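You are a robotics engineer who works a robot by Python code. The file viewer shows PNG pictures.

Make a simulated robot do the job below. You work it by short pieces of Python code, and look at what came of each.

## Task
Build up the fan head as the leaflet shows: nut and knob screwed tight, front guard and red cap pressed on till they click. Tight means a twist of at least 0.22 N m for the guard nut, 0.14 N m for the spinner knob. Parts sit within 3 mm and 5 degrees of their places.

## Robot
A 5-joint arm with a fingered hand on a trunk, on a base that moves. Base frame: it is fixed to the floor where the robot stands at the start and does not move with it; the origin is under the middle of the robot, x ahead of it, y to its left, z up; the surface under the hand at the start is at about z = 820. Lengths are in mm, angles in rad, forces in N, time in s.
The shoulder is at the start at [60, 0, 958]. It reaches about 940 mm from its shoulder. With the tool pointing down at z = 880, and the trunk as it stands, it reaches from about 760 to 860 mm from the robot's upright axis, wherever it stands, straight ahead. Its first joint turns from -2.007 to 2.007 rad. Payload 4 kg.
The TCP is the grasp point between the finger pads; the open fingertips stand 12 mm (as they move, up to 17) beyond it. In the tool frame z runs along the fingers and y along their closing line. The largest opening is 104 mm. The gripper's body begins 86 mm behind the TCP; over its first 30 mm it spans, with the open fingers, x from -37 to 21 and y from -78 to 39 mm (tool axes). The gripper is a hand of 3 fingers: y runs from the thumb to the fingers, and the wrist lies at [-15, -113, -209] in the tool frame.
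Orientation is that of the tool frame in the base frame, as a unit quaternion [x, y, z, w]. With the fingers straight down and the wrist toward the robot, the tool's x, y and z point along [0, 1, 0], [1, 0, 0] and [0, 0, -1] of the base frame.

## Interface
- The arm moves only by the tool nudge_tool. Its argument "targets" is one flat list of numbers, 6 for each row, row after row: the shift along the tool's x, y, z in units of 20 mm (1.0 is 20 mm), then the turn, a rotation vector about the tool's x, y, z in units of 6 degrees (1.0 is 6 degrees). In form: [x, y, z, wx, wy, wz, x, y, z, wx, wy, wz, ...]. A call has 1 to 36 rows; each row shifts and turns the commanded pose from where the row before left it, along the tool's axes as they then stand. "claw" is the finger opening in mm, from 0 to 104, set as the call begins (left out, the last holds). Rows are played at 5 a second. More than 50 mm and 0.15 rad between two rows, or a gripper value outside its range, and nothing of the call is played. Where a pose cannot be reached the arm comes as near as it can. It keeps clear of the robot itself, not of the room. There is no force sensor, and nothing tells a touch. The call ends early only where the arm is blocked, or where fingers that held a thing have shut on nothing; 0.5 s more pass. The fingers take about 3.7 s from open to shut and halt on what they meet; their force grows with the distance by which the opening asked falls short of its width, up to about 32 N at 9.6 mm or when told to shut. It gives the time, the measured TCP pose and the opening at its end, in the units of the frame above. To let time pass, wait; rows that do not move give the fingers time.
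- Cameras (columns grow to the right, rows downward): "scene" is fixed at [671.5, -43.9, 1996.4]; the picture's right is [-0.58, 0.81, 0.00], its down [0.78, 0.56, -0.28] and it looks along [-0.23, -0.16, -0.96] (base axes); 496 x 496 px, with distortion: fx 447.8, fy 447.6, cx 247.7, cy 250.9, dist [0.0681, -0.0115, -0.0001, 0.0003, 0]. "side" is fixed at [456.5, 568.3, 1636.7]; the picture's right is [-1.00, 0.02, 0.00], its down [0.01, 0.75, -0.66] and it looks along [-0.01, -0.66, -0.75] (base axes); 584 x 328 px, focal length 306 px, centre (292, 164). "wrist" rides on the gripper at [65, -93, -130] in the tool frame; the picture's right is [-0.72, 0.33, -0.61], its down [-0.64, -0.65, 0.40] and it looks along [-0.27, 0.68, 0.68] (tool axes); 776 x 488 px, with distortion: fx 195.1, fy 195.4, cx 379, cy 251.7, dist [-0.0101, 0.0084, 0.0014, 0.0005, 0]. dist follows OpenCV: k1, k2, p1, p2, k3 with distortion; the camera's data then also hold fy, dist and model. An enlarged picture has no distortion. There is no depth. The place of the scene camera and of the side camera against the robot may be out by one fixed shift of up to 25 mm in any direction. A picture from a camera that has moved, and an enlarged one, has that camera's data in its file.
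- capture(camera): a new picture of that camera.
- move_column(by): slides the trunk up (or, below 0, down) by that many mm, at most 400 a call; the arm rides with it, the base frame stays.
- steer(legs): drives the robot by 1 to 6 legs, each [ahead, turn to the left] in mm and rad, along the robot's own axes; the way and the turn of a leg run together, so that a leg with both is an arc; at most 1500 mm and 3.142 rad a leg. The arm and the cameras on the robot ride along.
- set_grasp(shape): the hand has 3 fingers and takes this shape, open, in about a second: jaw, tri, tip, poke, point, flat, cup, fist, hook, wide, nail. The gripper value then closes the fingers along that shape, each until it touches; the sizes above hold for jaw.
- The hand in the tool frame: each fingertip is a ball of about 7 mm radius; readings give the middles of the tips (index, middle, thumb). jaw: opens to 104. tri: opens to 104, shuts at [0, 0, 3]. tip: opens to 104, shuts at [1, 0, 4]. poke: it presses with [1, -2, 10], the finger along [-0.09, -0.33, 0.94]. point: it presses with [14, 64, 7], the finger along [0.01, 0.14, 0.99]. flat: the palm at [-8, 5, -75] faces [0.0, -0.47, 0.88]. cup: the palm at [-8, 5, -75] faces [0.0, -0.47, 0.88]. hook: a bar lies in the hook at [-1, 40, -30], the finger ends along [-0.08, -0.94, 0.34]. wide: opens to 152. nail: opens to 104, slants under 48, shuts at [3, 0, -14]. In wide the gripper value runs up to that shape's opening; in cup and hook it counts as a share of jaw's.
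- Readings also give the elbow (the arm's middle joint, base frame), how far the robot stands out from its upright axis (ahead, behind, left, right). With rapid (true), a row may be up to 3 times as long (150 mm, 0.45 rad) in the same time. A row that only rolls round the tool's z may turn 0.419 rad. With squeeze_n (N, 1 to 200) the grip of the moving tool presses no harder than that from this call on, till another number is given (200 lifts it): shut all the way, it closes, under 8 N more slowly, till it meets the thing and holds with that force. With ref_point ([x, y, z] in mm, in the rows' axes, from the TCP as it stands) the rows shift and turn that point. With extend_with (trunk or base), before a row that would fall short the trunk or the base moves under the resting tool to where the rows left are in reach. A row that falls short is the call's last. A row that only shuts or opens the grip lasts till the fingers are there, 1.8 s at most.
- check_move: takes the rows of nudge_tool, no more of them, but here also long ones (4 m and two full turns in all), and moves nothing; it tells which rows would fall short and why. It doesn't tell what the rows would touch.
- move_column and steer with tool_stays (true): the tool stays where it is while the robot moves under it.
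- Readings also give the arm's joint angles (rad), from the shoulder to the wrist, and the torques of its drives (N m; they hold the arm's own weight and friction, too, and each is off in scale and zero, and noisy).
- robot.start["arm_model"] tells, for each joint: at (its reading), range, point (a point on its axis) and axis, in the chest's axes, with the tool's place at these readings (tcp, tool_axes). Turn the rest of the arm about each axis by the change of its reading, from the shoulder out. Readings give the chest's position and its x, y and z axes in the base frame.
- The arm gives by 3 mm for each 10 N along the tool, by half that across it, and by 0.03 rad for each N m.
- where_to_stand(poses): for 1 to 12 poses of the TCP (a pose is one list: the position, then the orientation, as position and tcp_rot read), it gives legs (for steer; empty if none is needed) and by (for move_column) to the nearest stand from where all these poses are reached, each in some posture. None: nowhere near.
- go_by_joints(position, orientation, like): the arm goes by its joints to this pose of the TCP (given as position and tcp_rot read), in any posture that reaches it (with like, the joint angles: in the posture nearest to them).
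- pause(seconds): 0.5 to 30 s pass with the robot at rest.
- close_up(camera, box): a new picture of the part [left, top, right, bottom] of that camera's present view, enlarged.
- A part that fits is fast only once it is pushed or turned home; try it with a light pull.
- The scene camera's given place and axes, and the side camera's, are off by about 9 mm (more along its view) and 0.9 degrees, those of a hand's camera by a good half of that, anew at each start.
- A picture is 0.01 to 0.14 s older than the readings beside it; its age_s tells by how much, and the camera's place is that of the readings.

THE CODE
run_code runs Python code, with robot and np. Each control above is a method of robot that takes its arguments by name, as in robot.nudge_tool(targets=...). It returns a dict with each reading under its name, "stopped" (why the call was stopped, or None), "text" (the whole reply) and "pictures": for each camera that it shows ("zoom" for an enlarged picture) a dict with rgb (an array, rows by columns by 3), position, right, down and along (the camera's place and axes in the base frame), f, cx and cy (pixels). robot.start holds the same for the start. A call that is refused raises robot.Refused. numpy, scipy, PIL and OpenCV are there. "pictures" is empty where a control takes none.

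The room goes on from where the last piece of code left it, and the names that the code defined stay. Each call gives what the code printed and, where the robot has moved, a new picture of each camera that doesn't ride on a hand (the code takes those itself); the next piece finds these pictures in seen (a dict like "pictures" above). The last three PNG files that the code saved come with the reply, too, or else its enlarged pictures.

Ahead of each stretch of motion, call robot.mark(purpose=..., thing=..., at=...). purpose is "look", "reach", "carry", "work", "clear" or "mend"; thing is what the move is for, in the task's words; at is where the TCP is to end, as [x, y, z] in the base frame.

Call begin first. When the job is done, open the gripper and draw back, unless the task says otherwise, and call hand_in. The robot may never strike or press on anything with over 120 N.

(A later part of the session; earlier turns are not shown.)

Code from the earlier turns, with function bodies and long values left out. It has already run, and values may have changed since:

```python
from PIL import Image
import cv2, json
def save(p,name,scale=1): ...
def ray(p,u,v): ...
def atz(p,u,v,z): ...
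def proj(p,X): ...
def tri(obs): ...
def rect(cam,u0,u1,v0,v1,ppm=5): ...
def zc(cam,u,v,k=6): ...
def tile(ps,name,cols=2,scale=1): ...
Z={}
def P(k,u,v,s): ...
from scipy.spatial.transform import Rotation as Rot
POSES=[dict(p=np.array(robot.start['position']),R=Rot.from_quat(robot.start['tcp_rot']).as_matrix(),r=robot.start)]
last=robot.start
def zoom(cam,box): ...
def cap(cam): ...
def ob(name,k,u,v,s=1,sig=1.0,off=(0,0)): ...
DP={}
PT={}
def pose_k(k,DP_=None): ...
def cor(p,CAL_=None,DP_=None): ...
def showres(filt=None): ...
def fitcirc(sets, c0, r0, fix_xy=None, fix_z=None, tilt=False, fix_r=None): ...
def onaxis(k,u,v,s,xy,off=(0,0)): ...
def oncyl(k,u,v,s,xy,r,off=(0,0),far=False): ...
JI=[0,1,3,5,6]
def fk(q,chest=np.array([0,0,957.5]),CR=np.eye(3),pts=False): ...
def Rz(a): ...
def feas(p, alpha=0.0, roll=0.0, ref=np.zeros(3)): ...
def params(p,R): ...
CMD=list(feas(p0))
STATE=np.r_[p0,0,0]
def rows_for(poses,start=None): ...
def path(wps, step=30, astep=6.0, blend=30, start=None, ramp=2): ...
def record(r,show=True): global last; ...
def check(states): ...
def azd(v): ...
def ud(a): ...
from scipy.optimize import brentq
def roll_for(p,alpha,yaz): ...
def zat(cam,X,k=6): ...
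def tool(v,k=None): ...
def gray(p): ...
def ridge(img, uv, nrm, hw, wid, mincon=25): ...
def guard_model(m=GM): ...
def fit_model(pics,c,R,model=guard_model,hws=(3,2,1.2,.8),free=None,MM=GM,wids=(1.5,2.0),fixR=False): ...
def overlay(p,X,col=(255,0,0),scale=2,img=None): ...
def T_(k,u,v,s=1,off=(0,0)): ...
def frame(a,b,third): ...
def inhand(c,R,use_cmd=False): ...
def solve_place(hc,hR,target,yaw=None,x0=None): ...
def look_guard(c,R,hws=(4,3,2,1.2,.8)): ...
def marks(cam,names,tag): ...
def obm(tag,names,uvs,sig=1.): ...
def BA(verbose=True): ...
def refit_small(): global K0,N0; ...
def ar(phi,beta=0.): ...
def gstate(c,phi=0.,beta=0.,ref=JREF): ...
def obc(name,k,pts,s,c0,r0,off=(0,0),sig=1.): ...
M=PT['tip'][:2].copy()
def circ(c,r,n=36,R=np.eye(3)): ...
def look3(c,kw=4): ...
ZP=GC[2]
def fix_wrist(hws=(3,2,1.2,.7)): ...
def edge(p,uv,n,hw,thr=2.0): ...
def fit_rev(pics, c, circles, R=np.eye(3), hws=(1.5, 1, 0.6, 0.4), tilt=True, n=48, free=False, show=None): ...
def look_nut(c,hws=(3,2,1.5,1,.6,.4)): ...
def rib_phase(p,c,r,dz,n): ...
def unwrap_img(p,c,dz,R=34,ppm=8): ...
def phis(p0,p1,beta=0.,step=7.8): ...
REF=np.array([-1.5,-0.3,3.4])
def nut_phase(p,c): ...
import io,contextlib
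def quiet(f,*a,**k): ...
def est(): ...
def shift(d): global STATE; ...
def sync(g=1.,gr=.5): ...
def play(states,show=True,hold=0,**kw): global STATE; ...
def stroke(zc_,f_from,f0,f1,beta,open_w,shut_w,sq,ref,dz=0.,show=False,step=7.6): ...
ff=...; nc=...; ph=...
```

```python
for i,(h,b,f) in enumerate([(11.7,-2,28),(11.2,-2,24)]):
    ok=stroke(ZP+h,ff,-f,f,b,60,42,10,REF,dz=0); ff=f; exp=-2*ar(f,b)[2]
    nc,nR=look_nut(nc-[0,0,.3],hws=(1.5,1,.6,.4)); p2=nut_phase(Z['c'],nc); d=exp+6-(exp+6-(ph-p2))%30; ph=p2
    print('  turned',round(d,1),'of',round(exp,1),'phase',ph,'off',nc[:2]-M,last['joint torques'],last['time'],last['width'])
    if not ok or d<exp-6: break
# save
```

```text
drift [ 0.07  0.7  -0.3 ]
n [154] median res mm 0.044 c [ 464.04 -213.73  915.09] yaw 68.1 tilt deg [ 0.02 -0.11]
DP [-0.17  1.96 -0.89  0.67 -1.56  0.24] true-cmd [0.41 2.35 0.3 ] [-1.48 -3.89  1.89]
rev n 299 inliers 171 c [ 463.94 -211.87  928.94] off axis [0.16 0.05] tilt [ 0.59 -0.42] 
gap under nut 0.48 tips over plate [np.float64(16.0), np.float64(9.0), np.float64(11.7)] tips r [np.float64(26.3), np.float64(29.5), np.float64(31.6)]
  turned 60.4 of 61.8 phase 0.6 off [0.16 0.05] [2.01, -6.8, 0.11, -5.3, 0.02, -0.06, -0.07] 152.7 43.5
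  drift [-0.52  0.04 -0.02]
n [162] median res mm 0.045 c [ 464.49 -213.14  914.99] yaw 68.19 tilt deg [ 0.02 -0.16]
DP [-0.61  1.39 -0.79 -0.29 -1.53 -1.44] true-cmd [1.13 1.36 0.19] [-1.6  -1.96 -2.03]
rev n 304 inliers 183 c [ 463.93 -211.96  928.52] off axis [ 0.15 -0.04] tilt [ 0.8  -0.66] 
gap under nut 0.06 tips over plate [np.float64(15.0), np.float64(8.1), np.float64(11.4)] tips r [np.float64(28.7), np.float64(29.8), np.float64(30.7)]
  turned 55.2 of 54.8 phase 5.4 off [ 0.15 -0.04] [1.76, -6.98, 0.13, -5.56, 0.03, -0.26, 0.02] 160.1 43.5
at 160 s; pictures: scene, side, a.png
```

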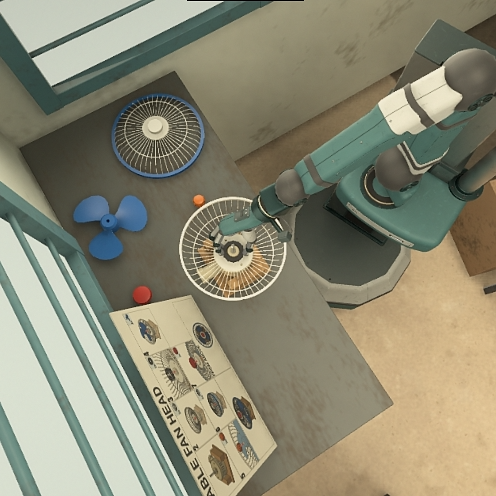

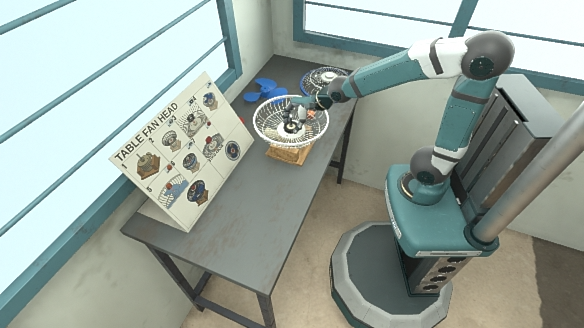

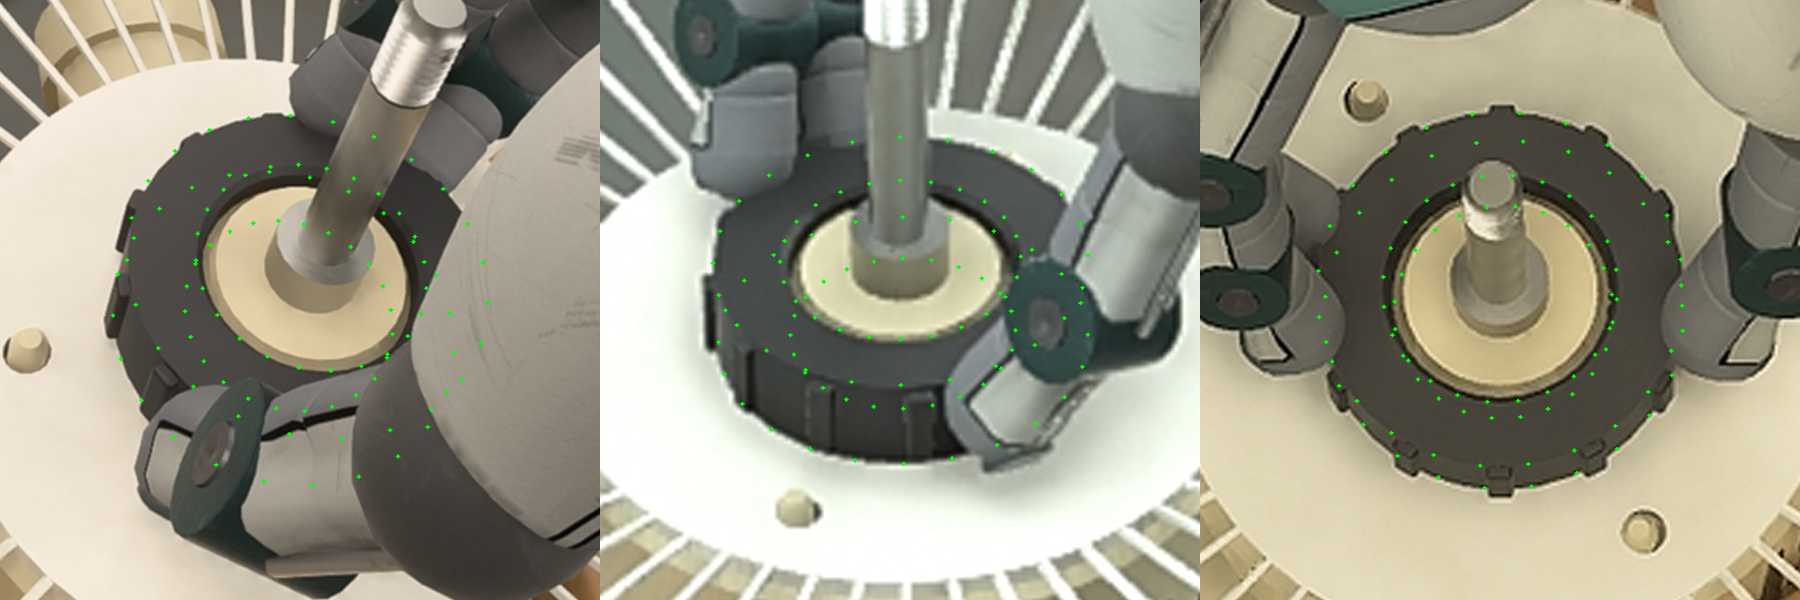

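```python
def wrench(k,free):
    P_=POSES[k]; q=np.array([P_['r']['joint angles'][j] for j in JI]); tau=np.array([P_['r']['joint torques'][j] for j in JI])-free
    p0,R0=fk(q); c0=p0+R0@REF; J=[]
    for i in range(5):
        dq=q.copy();dq[i]+=1e-5; p,R=fk(dq); J.append(np.r_[(p+R@REF-c0)/1e-2,Rot.from_matrix(R@R0.T).as_rotvec()/1e-5])
    J=np.array(J); w_=1/np.array([.15,.3,.15,.05,.03]); x=np.linalg.lstsq(J[:,[0,1,2,5]]*w_[:,None],tau*w_,rcond=None)[0]; return x
for k in range(17,len(POSES),2): print(k,wrench(k,np.array([.27,-7.1,-6.7,-.66,.07])))
def turn_more(zc_,f0,f1,beta,ref,step=5,**kw):
    return play([gstate(np.r_[M,zc_],f,beta,ref) for f in phis(f0,f1,beta,step)],show=False,**kw)
def report(f0,f1,b):
    global nc,nR,ph
    exp=ar(f0,b)[2]-ar(f1,b)[2]
    nc,nR=look_nut(nc,hws=(1,.6,.4)); Z['last']=unwrap_img(Z['c'],nc,-1.5)
    p2=nut_phase(Z['c'],nc); d=exp+5-(exp+5-(ph-p2))%30; ph=p2
    print('  turned',round(d,1),'of',round(exp,1),'phase',ph,last['joint torques'],last['width'],'F,Mz',wrench(len(POSES)-1,np.array([.27,-8.8,-7.0,-.58,.07])))
stroke(ZP+10.3,ff,-16,-2,-1,60,39,14,REF,step=5); report(-16,-2,-1)
prev=[unwrap_img(Z[k],nc,-1.5) for k in 'abc']; tile(prev,'b.png',3) # save
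```

```text
17 [-1.19  0.94  0.98 -0.12]
19 [-2.98 -0.96  0.26 -0.18]
21 [-0.33 -0.24  0.18 -0.08]
23 [-2.52 -0.99 -2.97 -0.05]
25 [ 0.07 -1.17 -2.43 -0.11]
27 [-5.65 -1.09 -2.37 -0.02]
29 [ 1.55 -0.45 -5.25 -0.1 ]
31 [-2.01 -1.64 -2.96 -0.07]
33 [ 1.75 -1.8  -5.3  -0.11]
35 [ 4.12  0.41 -5.85 -0.05]
37 [-5.92 -2.63 -0.12 -0.07]
39 [-4.6  -1.5   0.13 -0.15]
41 [-4.58 -0.46 -0.1  -0.05]
43 [-4.59 -1.82 -0.58 -0.03]
45 [-3.24 -1.71 -0.63 -0.11]
  drift [-0.08  0.33 -0.11]
n [149] median res mm 0.041 c [ 463.09 -211.46  914.05] yaw 67.81 tilt deg [ 0.06 -0.21]
DP [ 0.78 -0.27  0.15 -1.16 -2.32  5.18] true-cmd [ 1.76  0.21 -1.7 ] [-1.58 -3.11  8.06]
rev n 220 inliers 143 c [ 463.96 -211.88  928.47] off axis [0.17 0.04] tilt [ 0.32 -0.33] 
gap under nut 0.01 tips over plate [np.float64(8.2), np.float64(8.8), np.float64(8.5)] tips r [np.float64(30.7), np.float64(32.1), np.float64(28.9)]
  turned 17.2 of 17.1 phase 18.2 [1.21, -8.71, 0.15, -6.64, 0.03, -0.37, 0.07] 42.5 F,Mz [-1.74 -1.16 -0.05 -0.1 ]
at 166 s; pictures: scene, side, a.png, b.png
```

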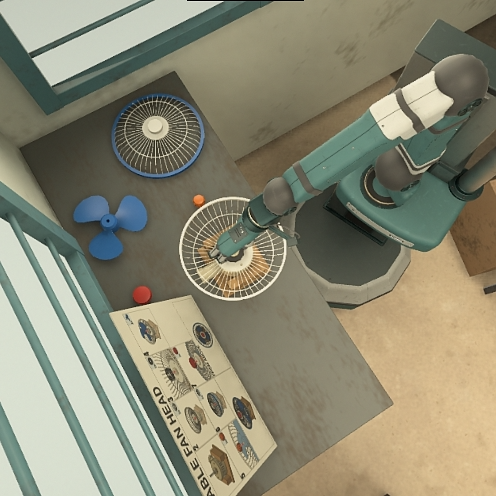

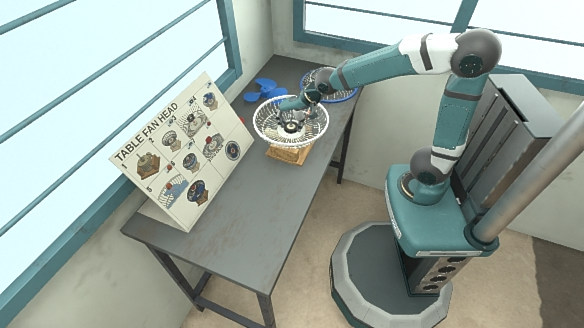

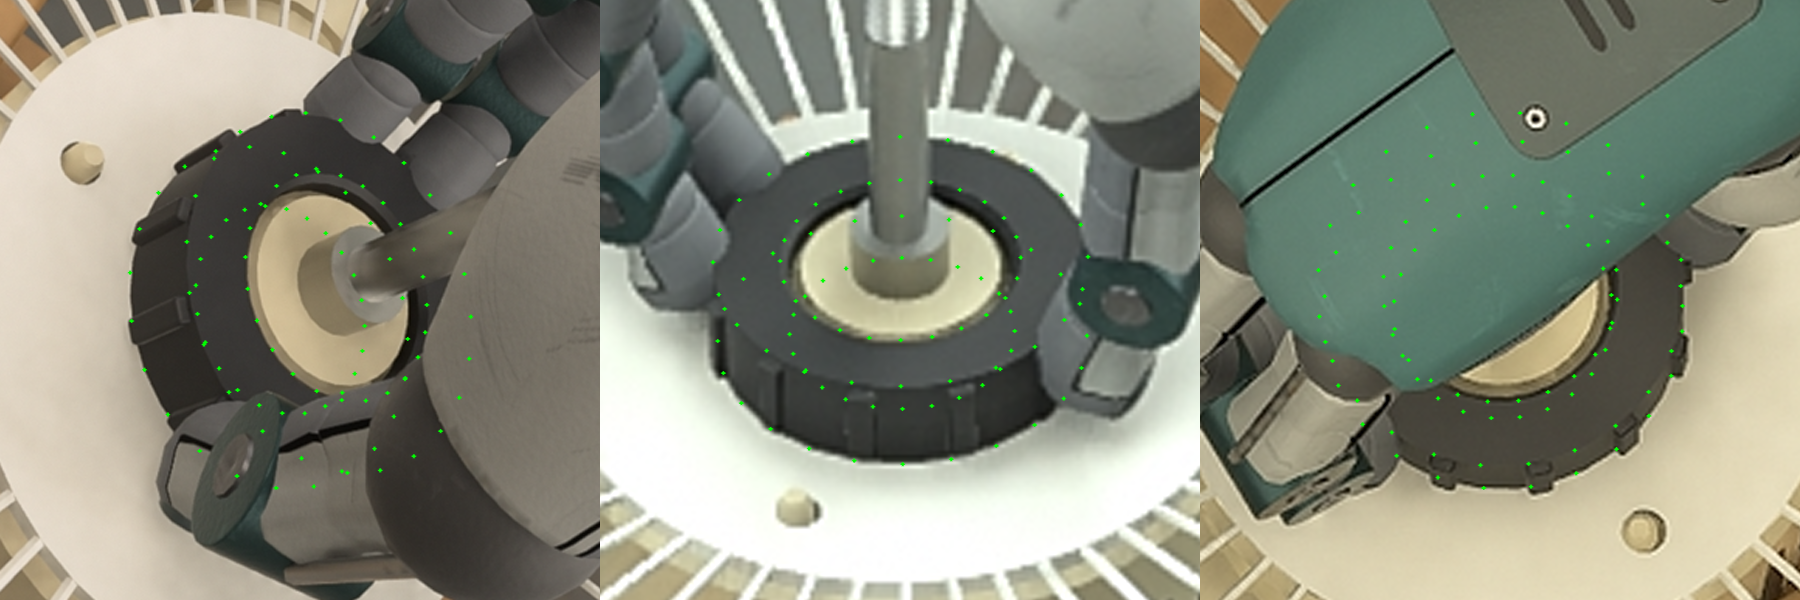

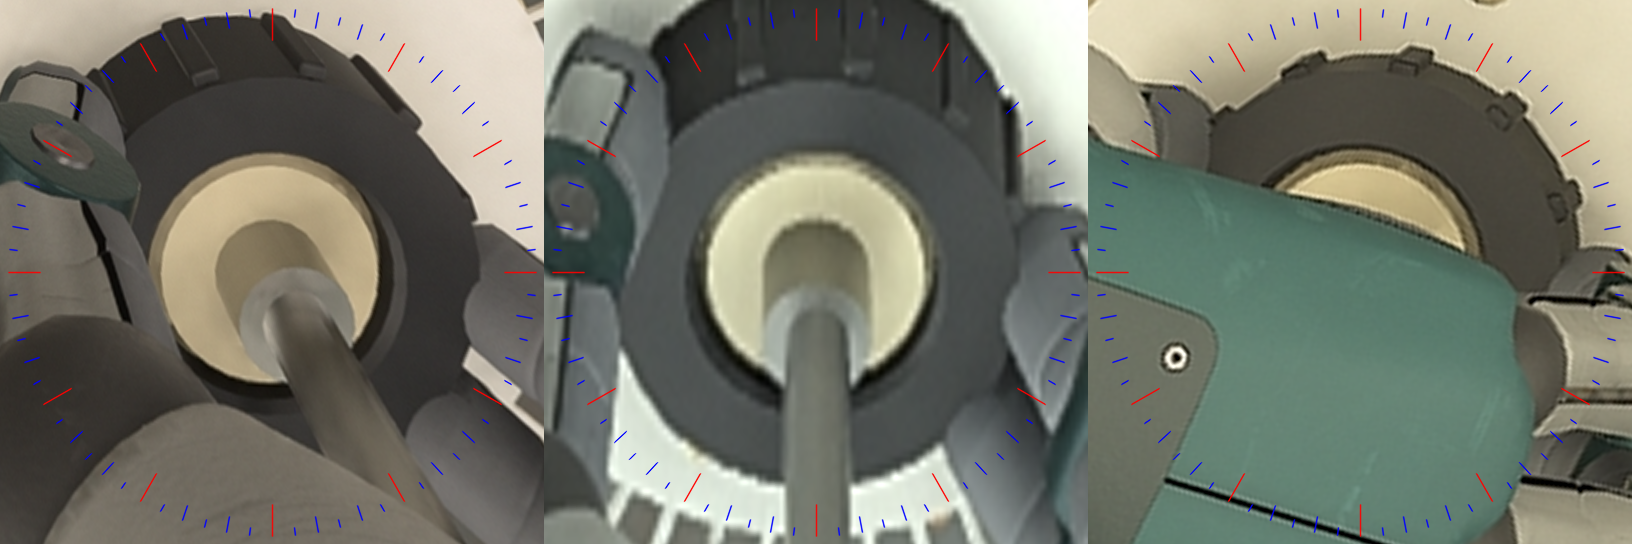

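```python
def cradle():
    z=zc('side',290,136); ref=Z['m_si']; out=[]
    for (u,v) in ((148,278),(446,176),(332,318)):
        a=gray(ref).astype(np.float32)[max(v-12,0):v+9,u-12:u+12]; b=gray(z).astype(np.float32)[max(v-27,0):v+24,u-27:u+27]
        m=cv2.matchTemplate(cv2.resize(b,None,fx=4,fy=4),cv2.resize(a,None,fx=4,fy=4),cv2.TM_CCOEFF_NORMED); _,s,_,l=cv2.minMaxLoc(m); out.append((l[0]/4-15,l[1]/4-15,round(s,2)))
    print('cradle corner shifts px',out); return z
turn_more(ZP+11,-2,14,-1,REF); report(-2,14,-1); cradle()
cur=[unwrap_img(Z[k],nc,-1.5) for k in 'abc']; tile(prev+cur,'b.png',3) # save
```

```text
n [157] median res mm 0.045 c [ 464.7  -212.    914.86] yaw 67.95 tilt deg [ 0.2  -0.01]
DP [-0.87  0.21 -0.65  2.41 -4.62  2.8 ] true-cmd [ 0.72  1.49 -0.21] [ 2.9   1.63 12.67]
rev n 302 inliers 203 c [ 463.96 -211.94  928.41] off axis [ 0.18 -0.02] tilt [ 0.44 -0.46] 
gap under nut -0.05 tips over plate [np.float64(13.3), np.float64(8.2), np.float64(10.4)] tips r [np.float64(29.1), np.float64(30.6), np.float64(30.1)]
  turned 13.2 of 20.0 phase 5.0 [-0.09, -9.97, -0.12, -7.9, 0.0, -0.87, 0.41] 42.6 F,Mz [ 0.69  1.36  2.29 -0.34]
cradle corner shifts px [(0.0, 0.0, 1.0), (4.5, -2.25, 0.48), (0.25, -0.25, 0.99)]
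at 168 s; pictures: scene, side, a.png, b.png
```

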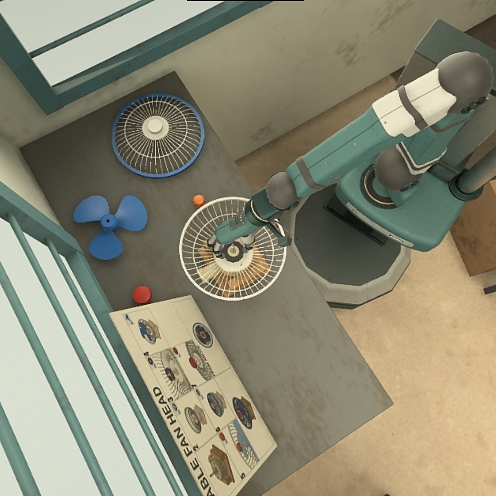

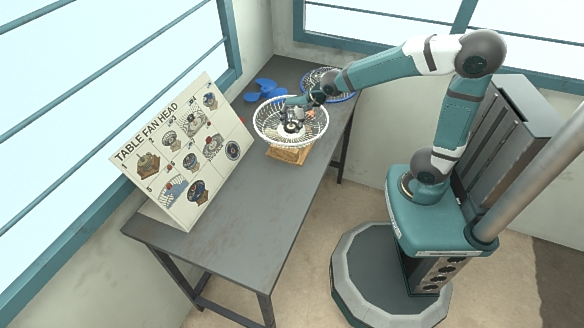

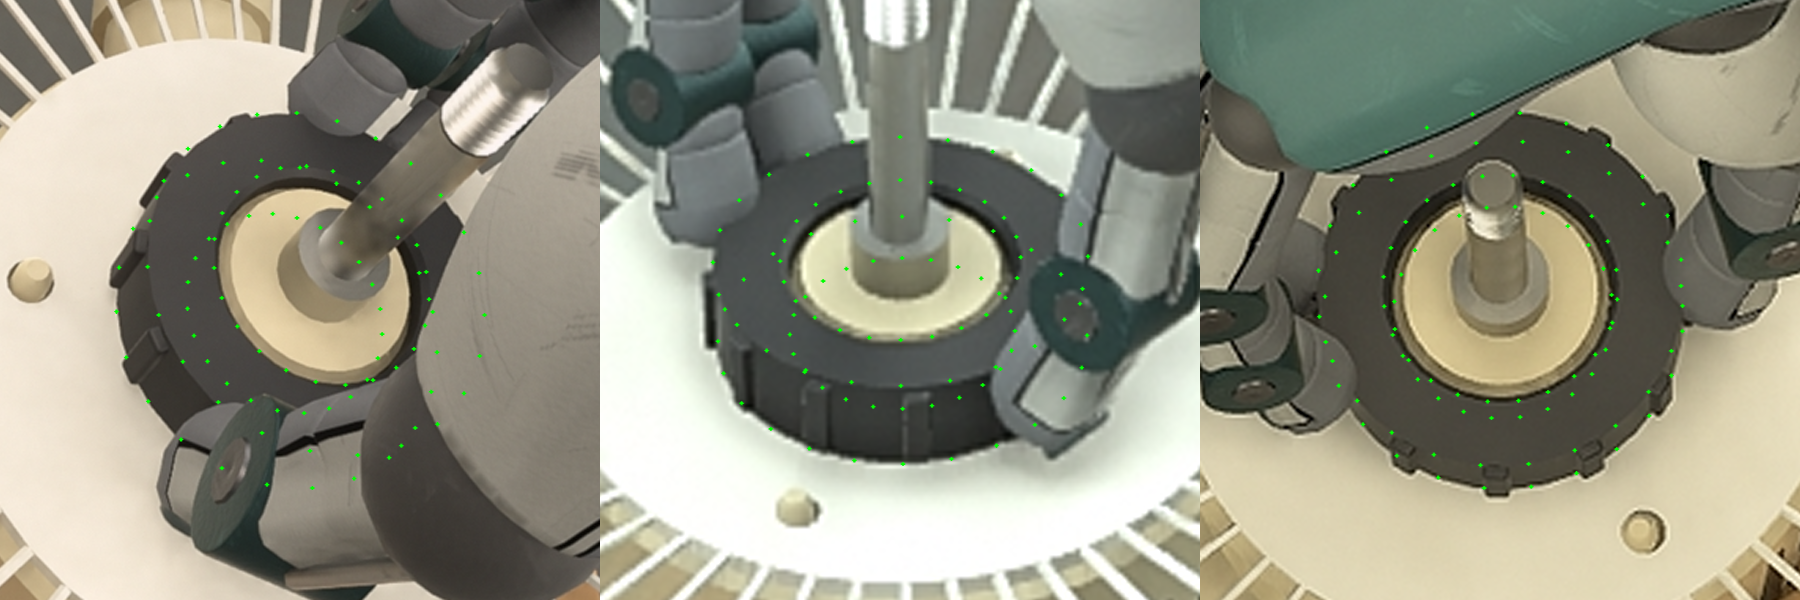

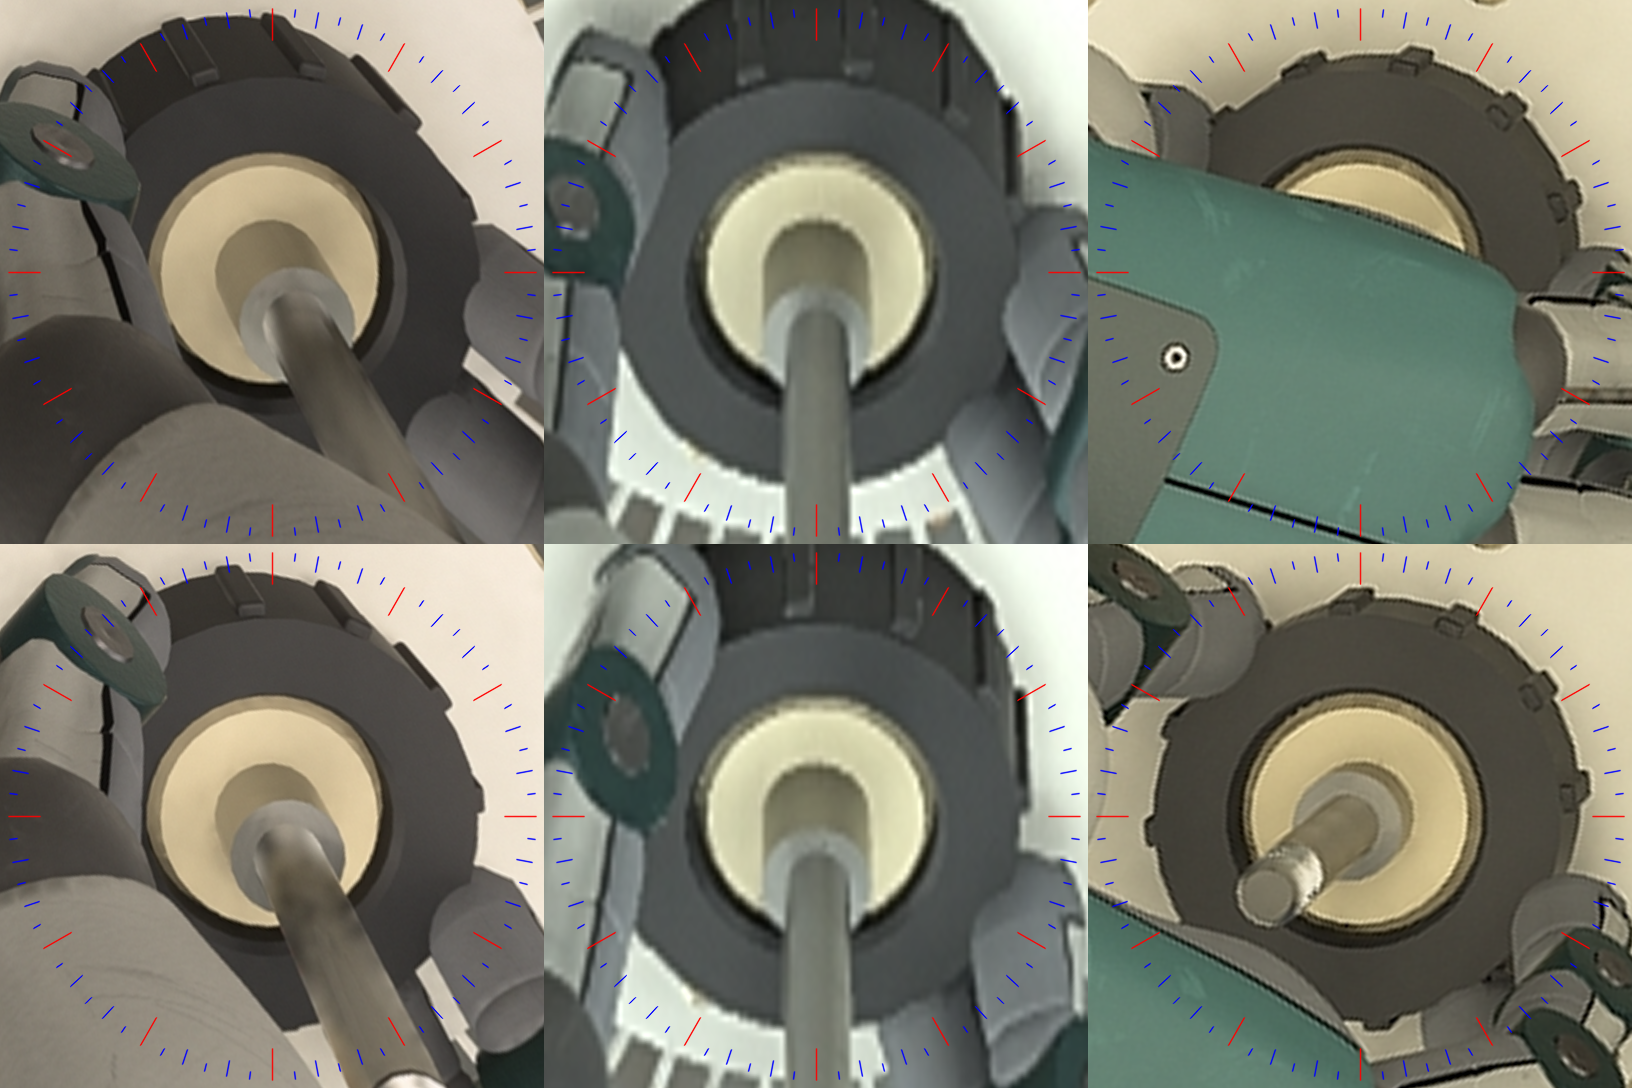

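```python
turn_more(ZP+11,14,19,-1,REF); report(14,19,-1); cradle()
prev=cur; cur=[unwrap_img(Z[k],nc,-1.5) for k in 'abc']; tile(prev+cur,'b.png',3) # save
```

```text
n [158] median res mm 0.036 c [ 464.98 -211.1   914.47] yaw 67.96 tilt deg [ 0.1  -0.13]
DP [-1.12 -0.66 -0.27  0.33 -2.93  2.65] true-cmd [0.9  1.17 0.63] [-1.49  1.78 14.04]
rev n 302 inliers 178 c [ 463.97 -211.87  928.56] off axis [0.19 0.05] tilt [ 0.38 -0.29] 
gap under nut 0.1 tips over plate [np.float64(14.1), np.float64(8.4), np.float64(11.0)] tips r [np.float64(29.6), np.float64(30.8), np.float64(29.9)]
  turned 3.8 of 5.5 phase 1.2 [-0.4, -9.81, 0.27, -7.52, 0.01, -0.78, 0.48] 42.4 F,Mz [ 0.92  2.23  1.76 -0.43]
cradle corner shifts px [(0.0, 0.0, 1.0), (4.5, -2.0, 0.49), (0.25, -0.25, 0.99)]
at 169 s; pictures: scene, side, a.png, b.png
```

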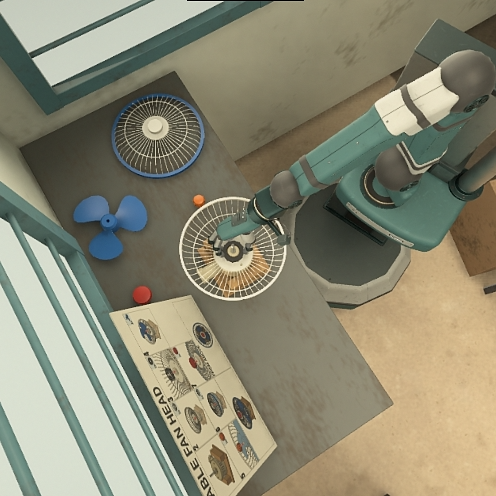

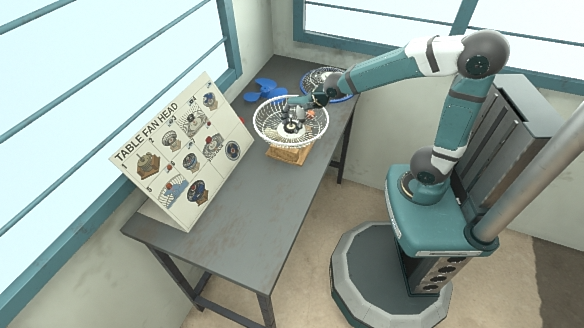

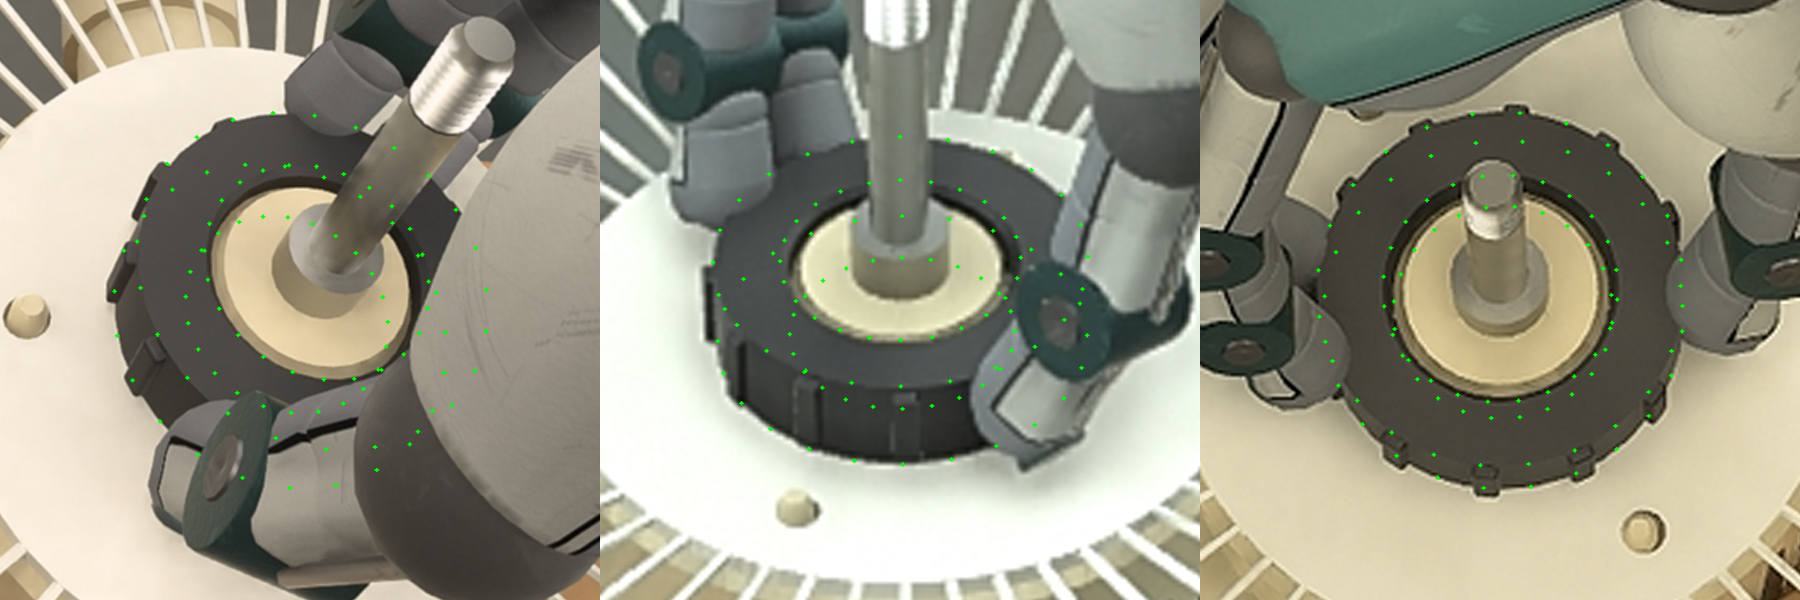

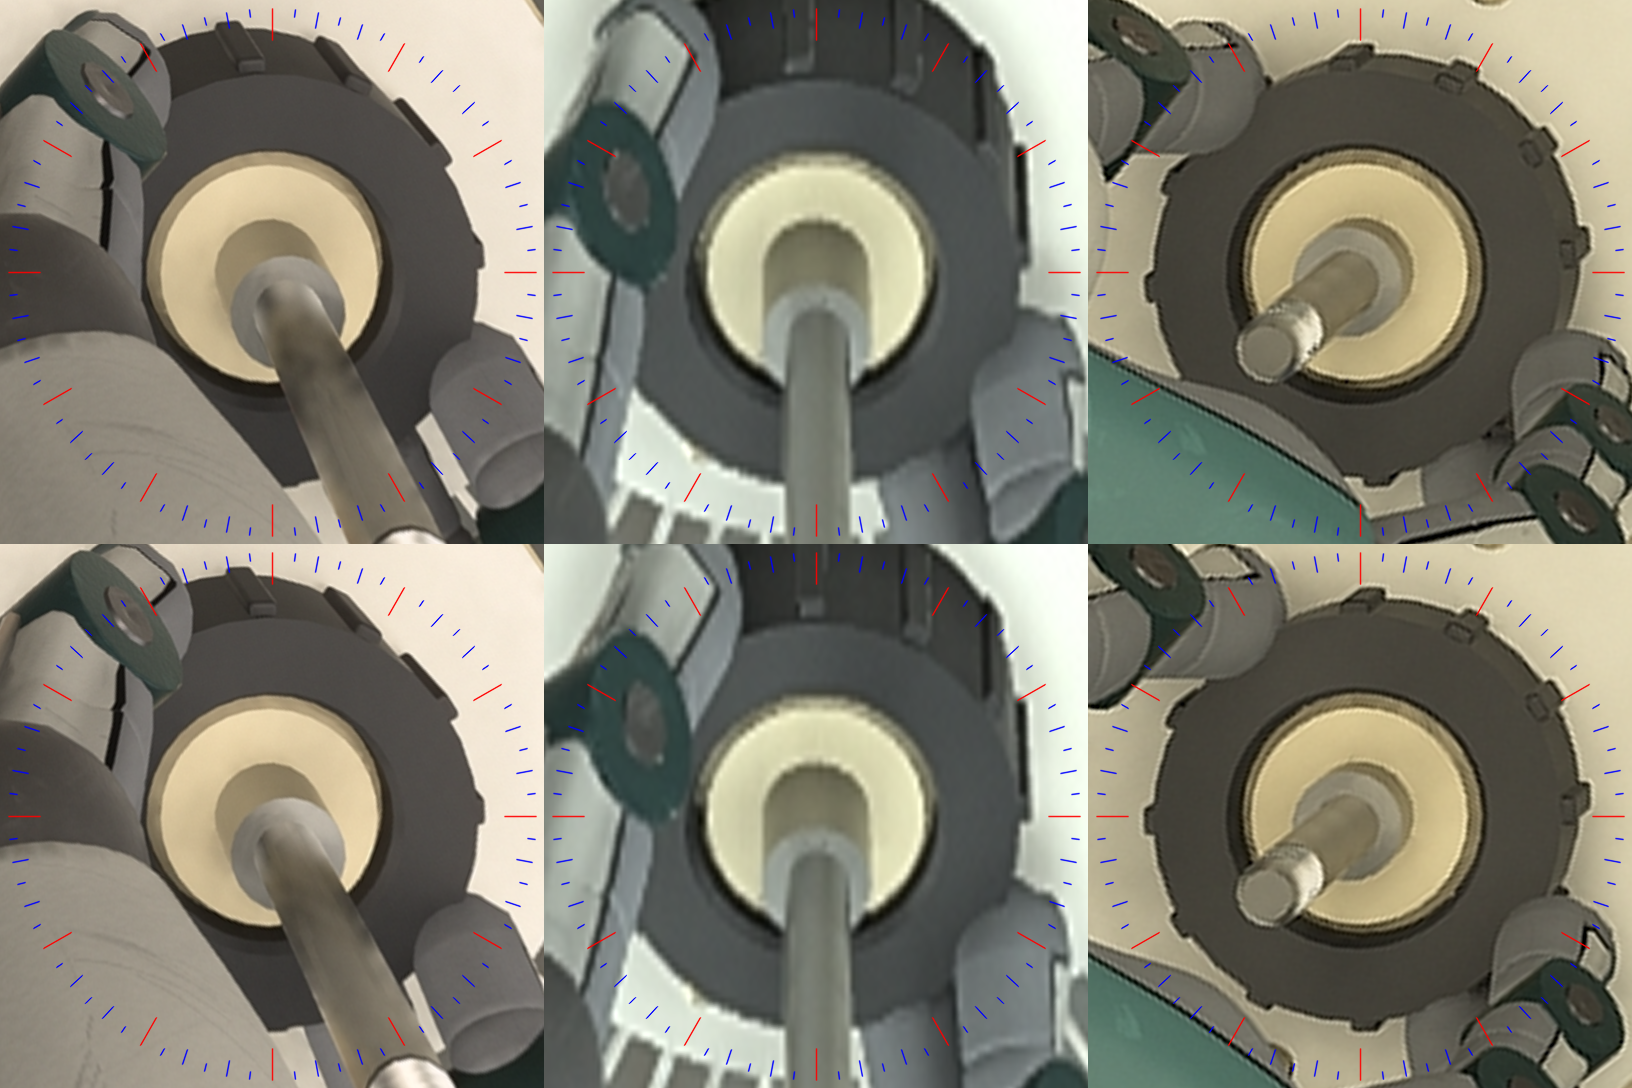

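```python
NUTPH=ph; NC=nc.copy()
BL_=[(16.3,0,'all'),(4.2,0,'all'),(22,-5.5,'near'),(22,-33.5,'near')]
B0,_,BL_=fit_rev([Z['b1_sc'],Z['b_si']],PT['bT'],BL_,tilt=False,free=True,show='a.png')
for a,b in [((605,545),(598,1043)),((730,586),(630,1115)),((783,600),(660,1132)),((857,587),(700,1132)),((726,166),(826,946)),((674,184),(798,932)),((633,236),(760,932)),((582,361),(685,950)),((511,577),(535,987))]:
    X,e=tri([T_('b1_sc',*a,2),T_('b_si',*b,2,(0,656))]); d=X-B0; print('r',np.hypot(*d[:2]).round(1),'az',azd(d).round(1),'z',d[2].round(1),e)
z=Z['b_si']; im=cv2.resize(z['rgb'][90:250,200:400],None,fx=6,fy=6,interpolation=cv2.INTER_CUBIC); Image.fromarray(im).save('b.png')
```

```text
rev n 255 inliers 201 c [ 576.38 -538.58  855.68] off axis [ 112.6  -326.66] tilt [-0. -0.] [[17.01, 0.0, 'all'], [4.15, 0.11, 'all'], [21.99, -6.1, 'near'], [23.02, -33.93, 'near']]
r 22.4 az 110.1 z -30.6 [0.2, 0.2]
r 47.5 az 113.3 z -45.9 [0.7, 0.7]
r 60.4 az 116.3 z -46.8 [4.2, 4.2]
r 79.9 az 120.0 z -36.2 [6.4, 6.4]
r 90.7 az -176.8 z -8.4 [0.4, 0.4]
r 80.9 az -172.3 z -6.3 [0.6, 0.6]
r 66.6 az -171.0 z -6.0 [1.2, 1.2]
r 37.7 az -177.5 z -7.7 [2.3, 2.3]
r 23.0 az 56.3 z -7.1 [0.4, 0.4]
at 169 s; pictures: a.png, b.png
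```

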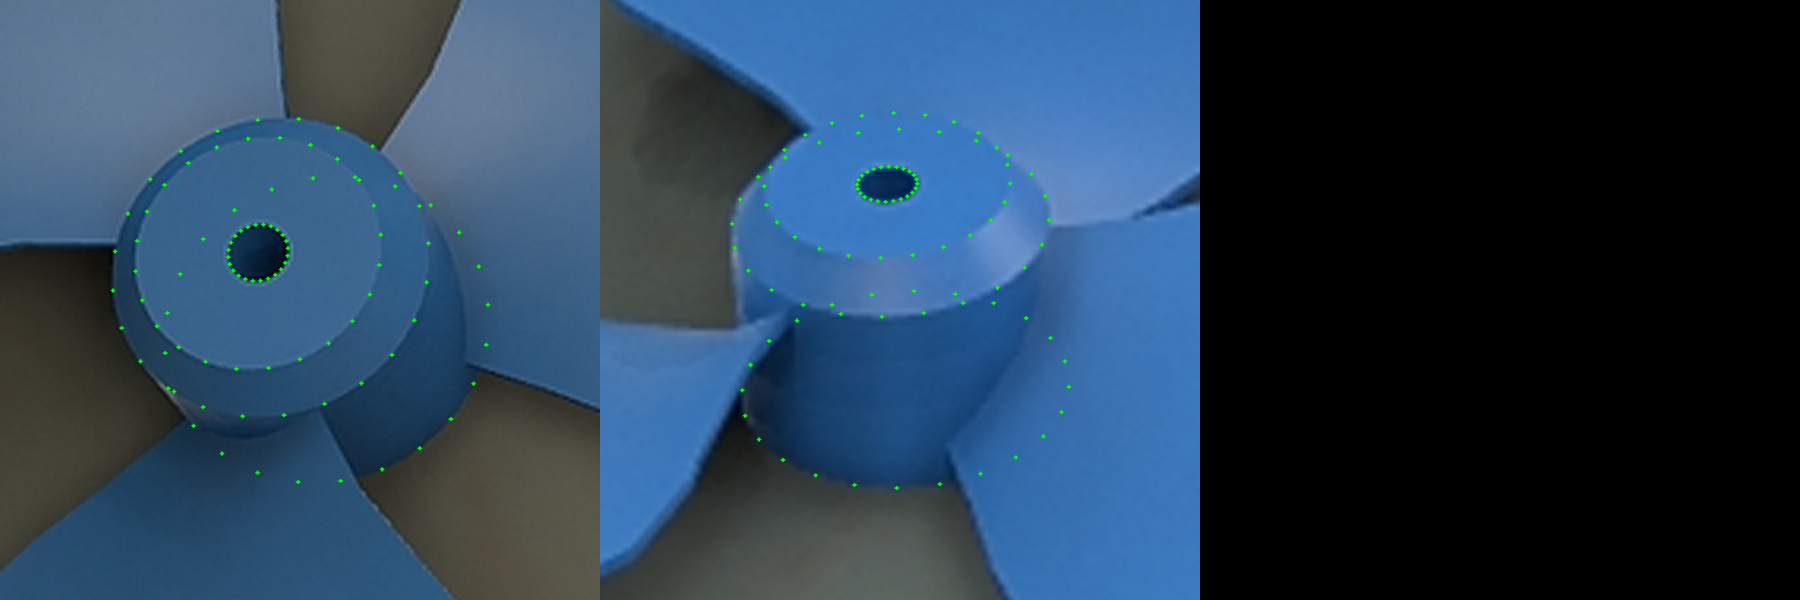

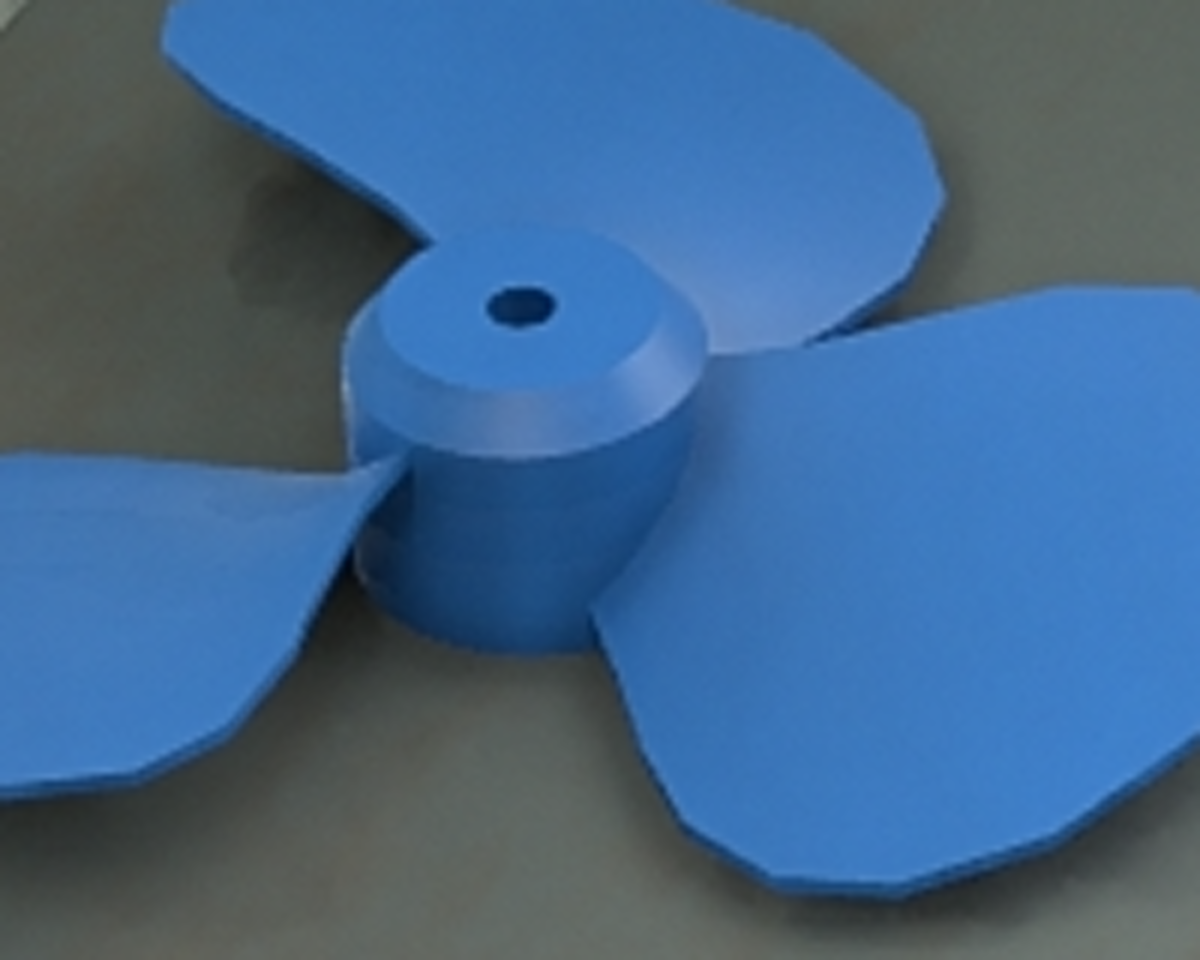

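```python
bphi=brentq(lambda f:azd(feas(*(lambda s:(s[:3],s[3],s[4]))(gstate(B0,f,2,REF)))[1][:,1])+31.7,-30,10);print(bphi)
s1=gstate(B0+[0,0,18],bphi,2,REF)
w1=gstate([*M,1022],14,0,REF); w2=s1.copy(); w2[2]=975; w2[:2]+=(M-B0[:2])*.06
st=path([w1,w2,s1],step=32,blend=35); check(st)
robot.mark(purpose='clear',thing='guard nut',at=[float(M[0]),float(M[1]),1020.])
play(st[:4],hold=1,claw=62,show=False); print(sync())
robot.mark(purpose='reach',thing='fan blade',at=[float(s1[0]),float(s1[1]),849.])
play(st[4:]); print(sync())
Z['b2_w']=zat('wrist',B0,4);Z['b2_si']=zat('side',B0+[0,0,15],6);Z['c']=zat('scene',NC,6)
print('nut phase after release',nut_phase(Z['c'],NC))
c_,_=fit_rev([Z['b2_w']],B0,BL_[:3],tilt=False,hws=(3,2,1.5,1,.5),show='c.png')
save(Z['b2_w'],'a.png',1.5);save(Z['b2_si'],'b.png',2)
```

```text
-10.786404435598643
21 rows: every row is in reach
fingertips at the last pose, as now bent (base frame): [[606.0, -548.0, 871.0], [598.0, -562.0, 875.0], [551.0, -524.0, 876.0]]
[1.24 0.52 0.15]
k 51 t 174.7 stopped None pos [ 579.7 -538.8  878.8] err [ 1.86 -1.8   2.08] rot err mrad [-1.73  2.61  6.18] w 63.5 
  tips [[5.7, 37.7, 3.7], [-10.8, 37.6, 3.6], [-0.2, -39.4, 3.2]] q [0.808, 0.881, 0.0, 0.948, 0.0, 0.679, -0.326] tau [0.13, -23.24, 0.26, -7.17, 0.03, -0.6, 0.08] chest [-0.1, 0.1, 957.5]
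[ 1.   -1.15  1.66]
nut phase after release 0.7
rev n 112 inliers 109 c [ 576.29 -537.91  855.52] off axis [ 112.51 -325.99] tilt [ 0. -0.]
at 175 s; pictures: scene, side, c.png, a.png, b.png
```

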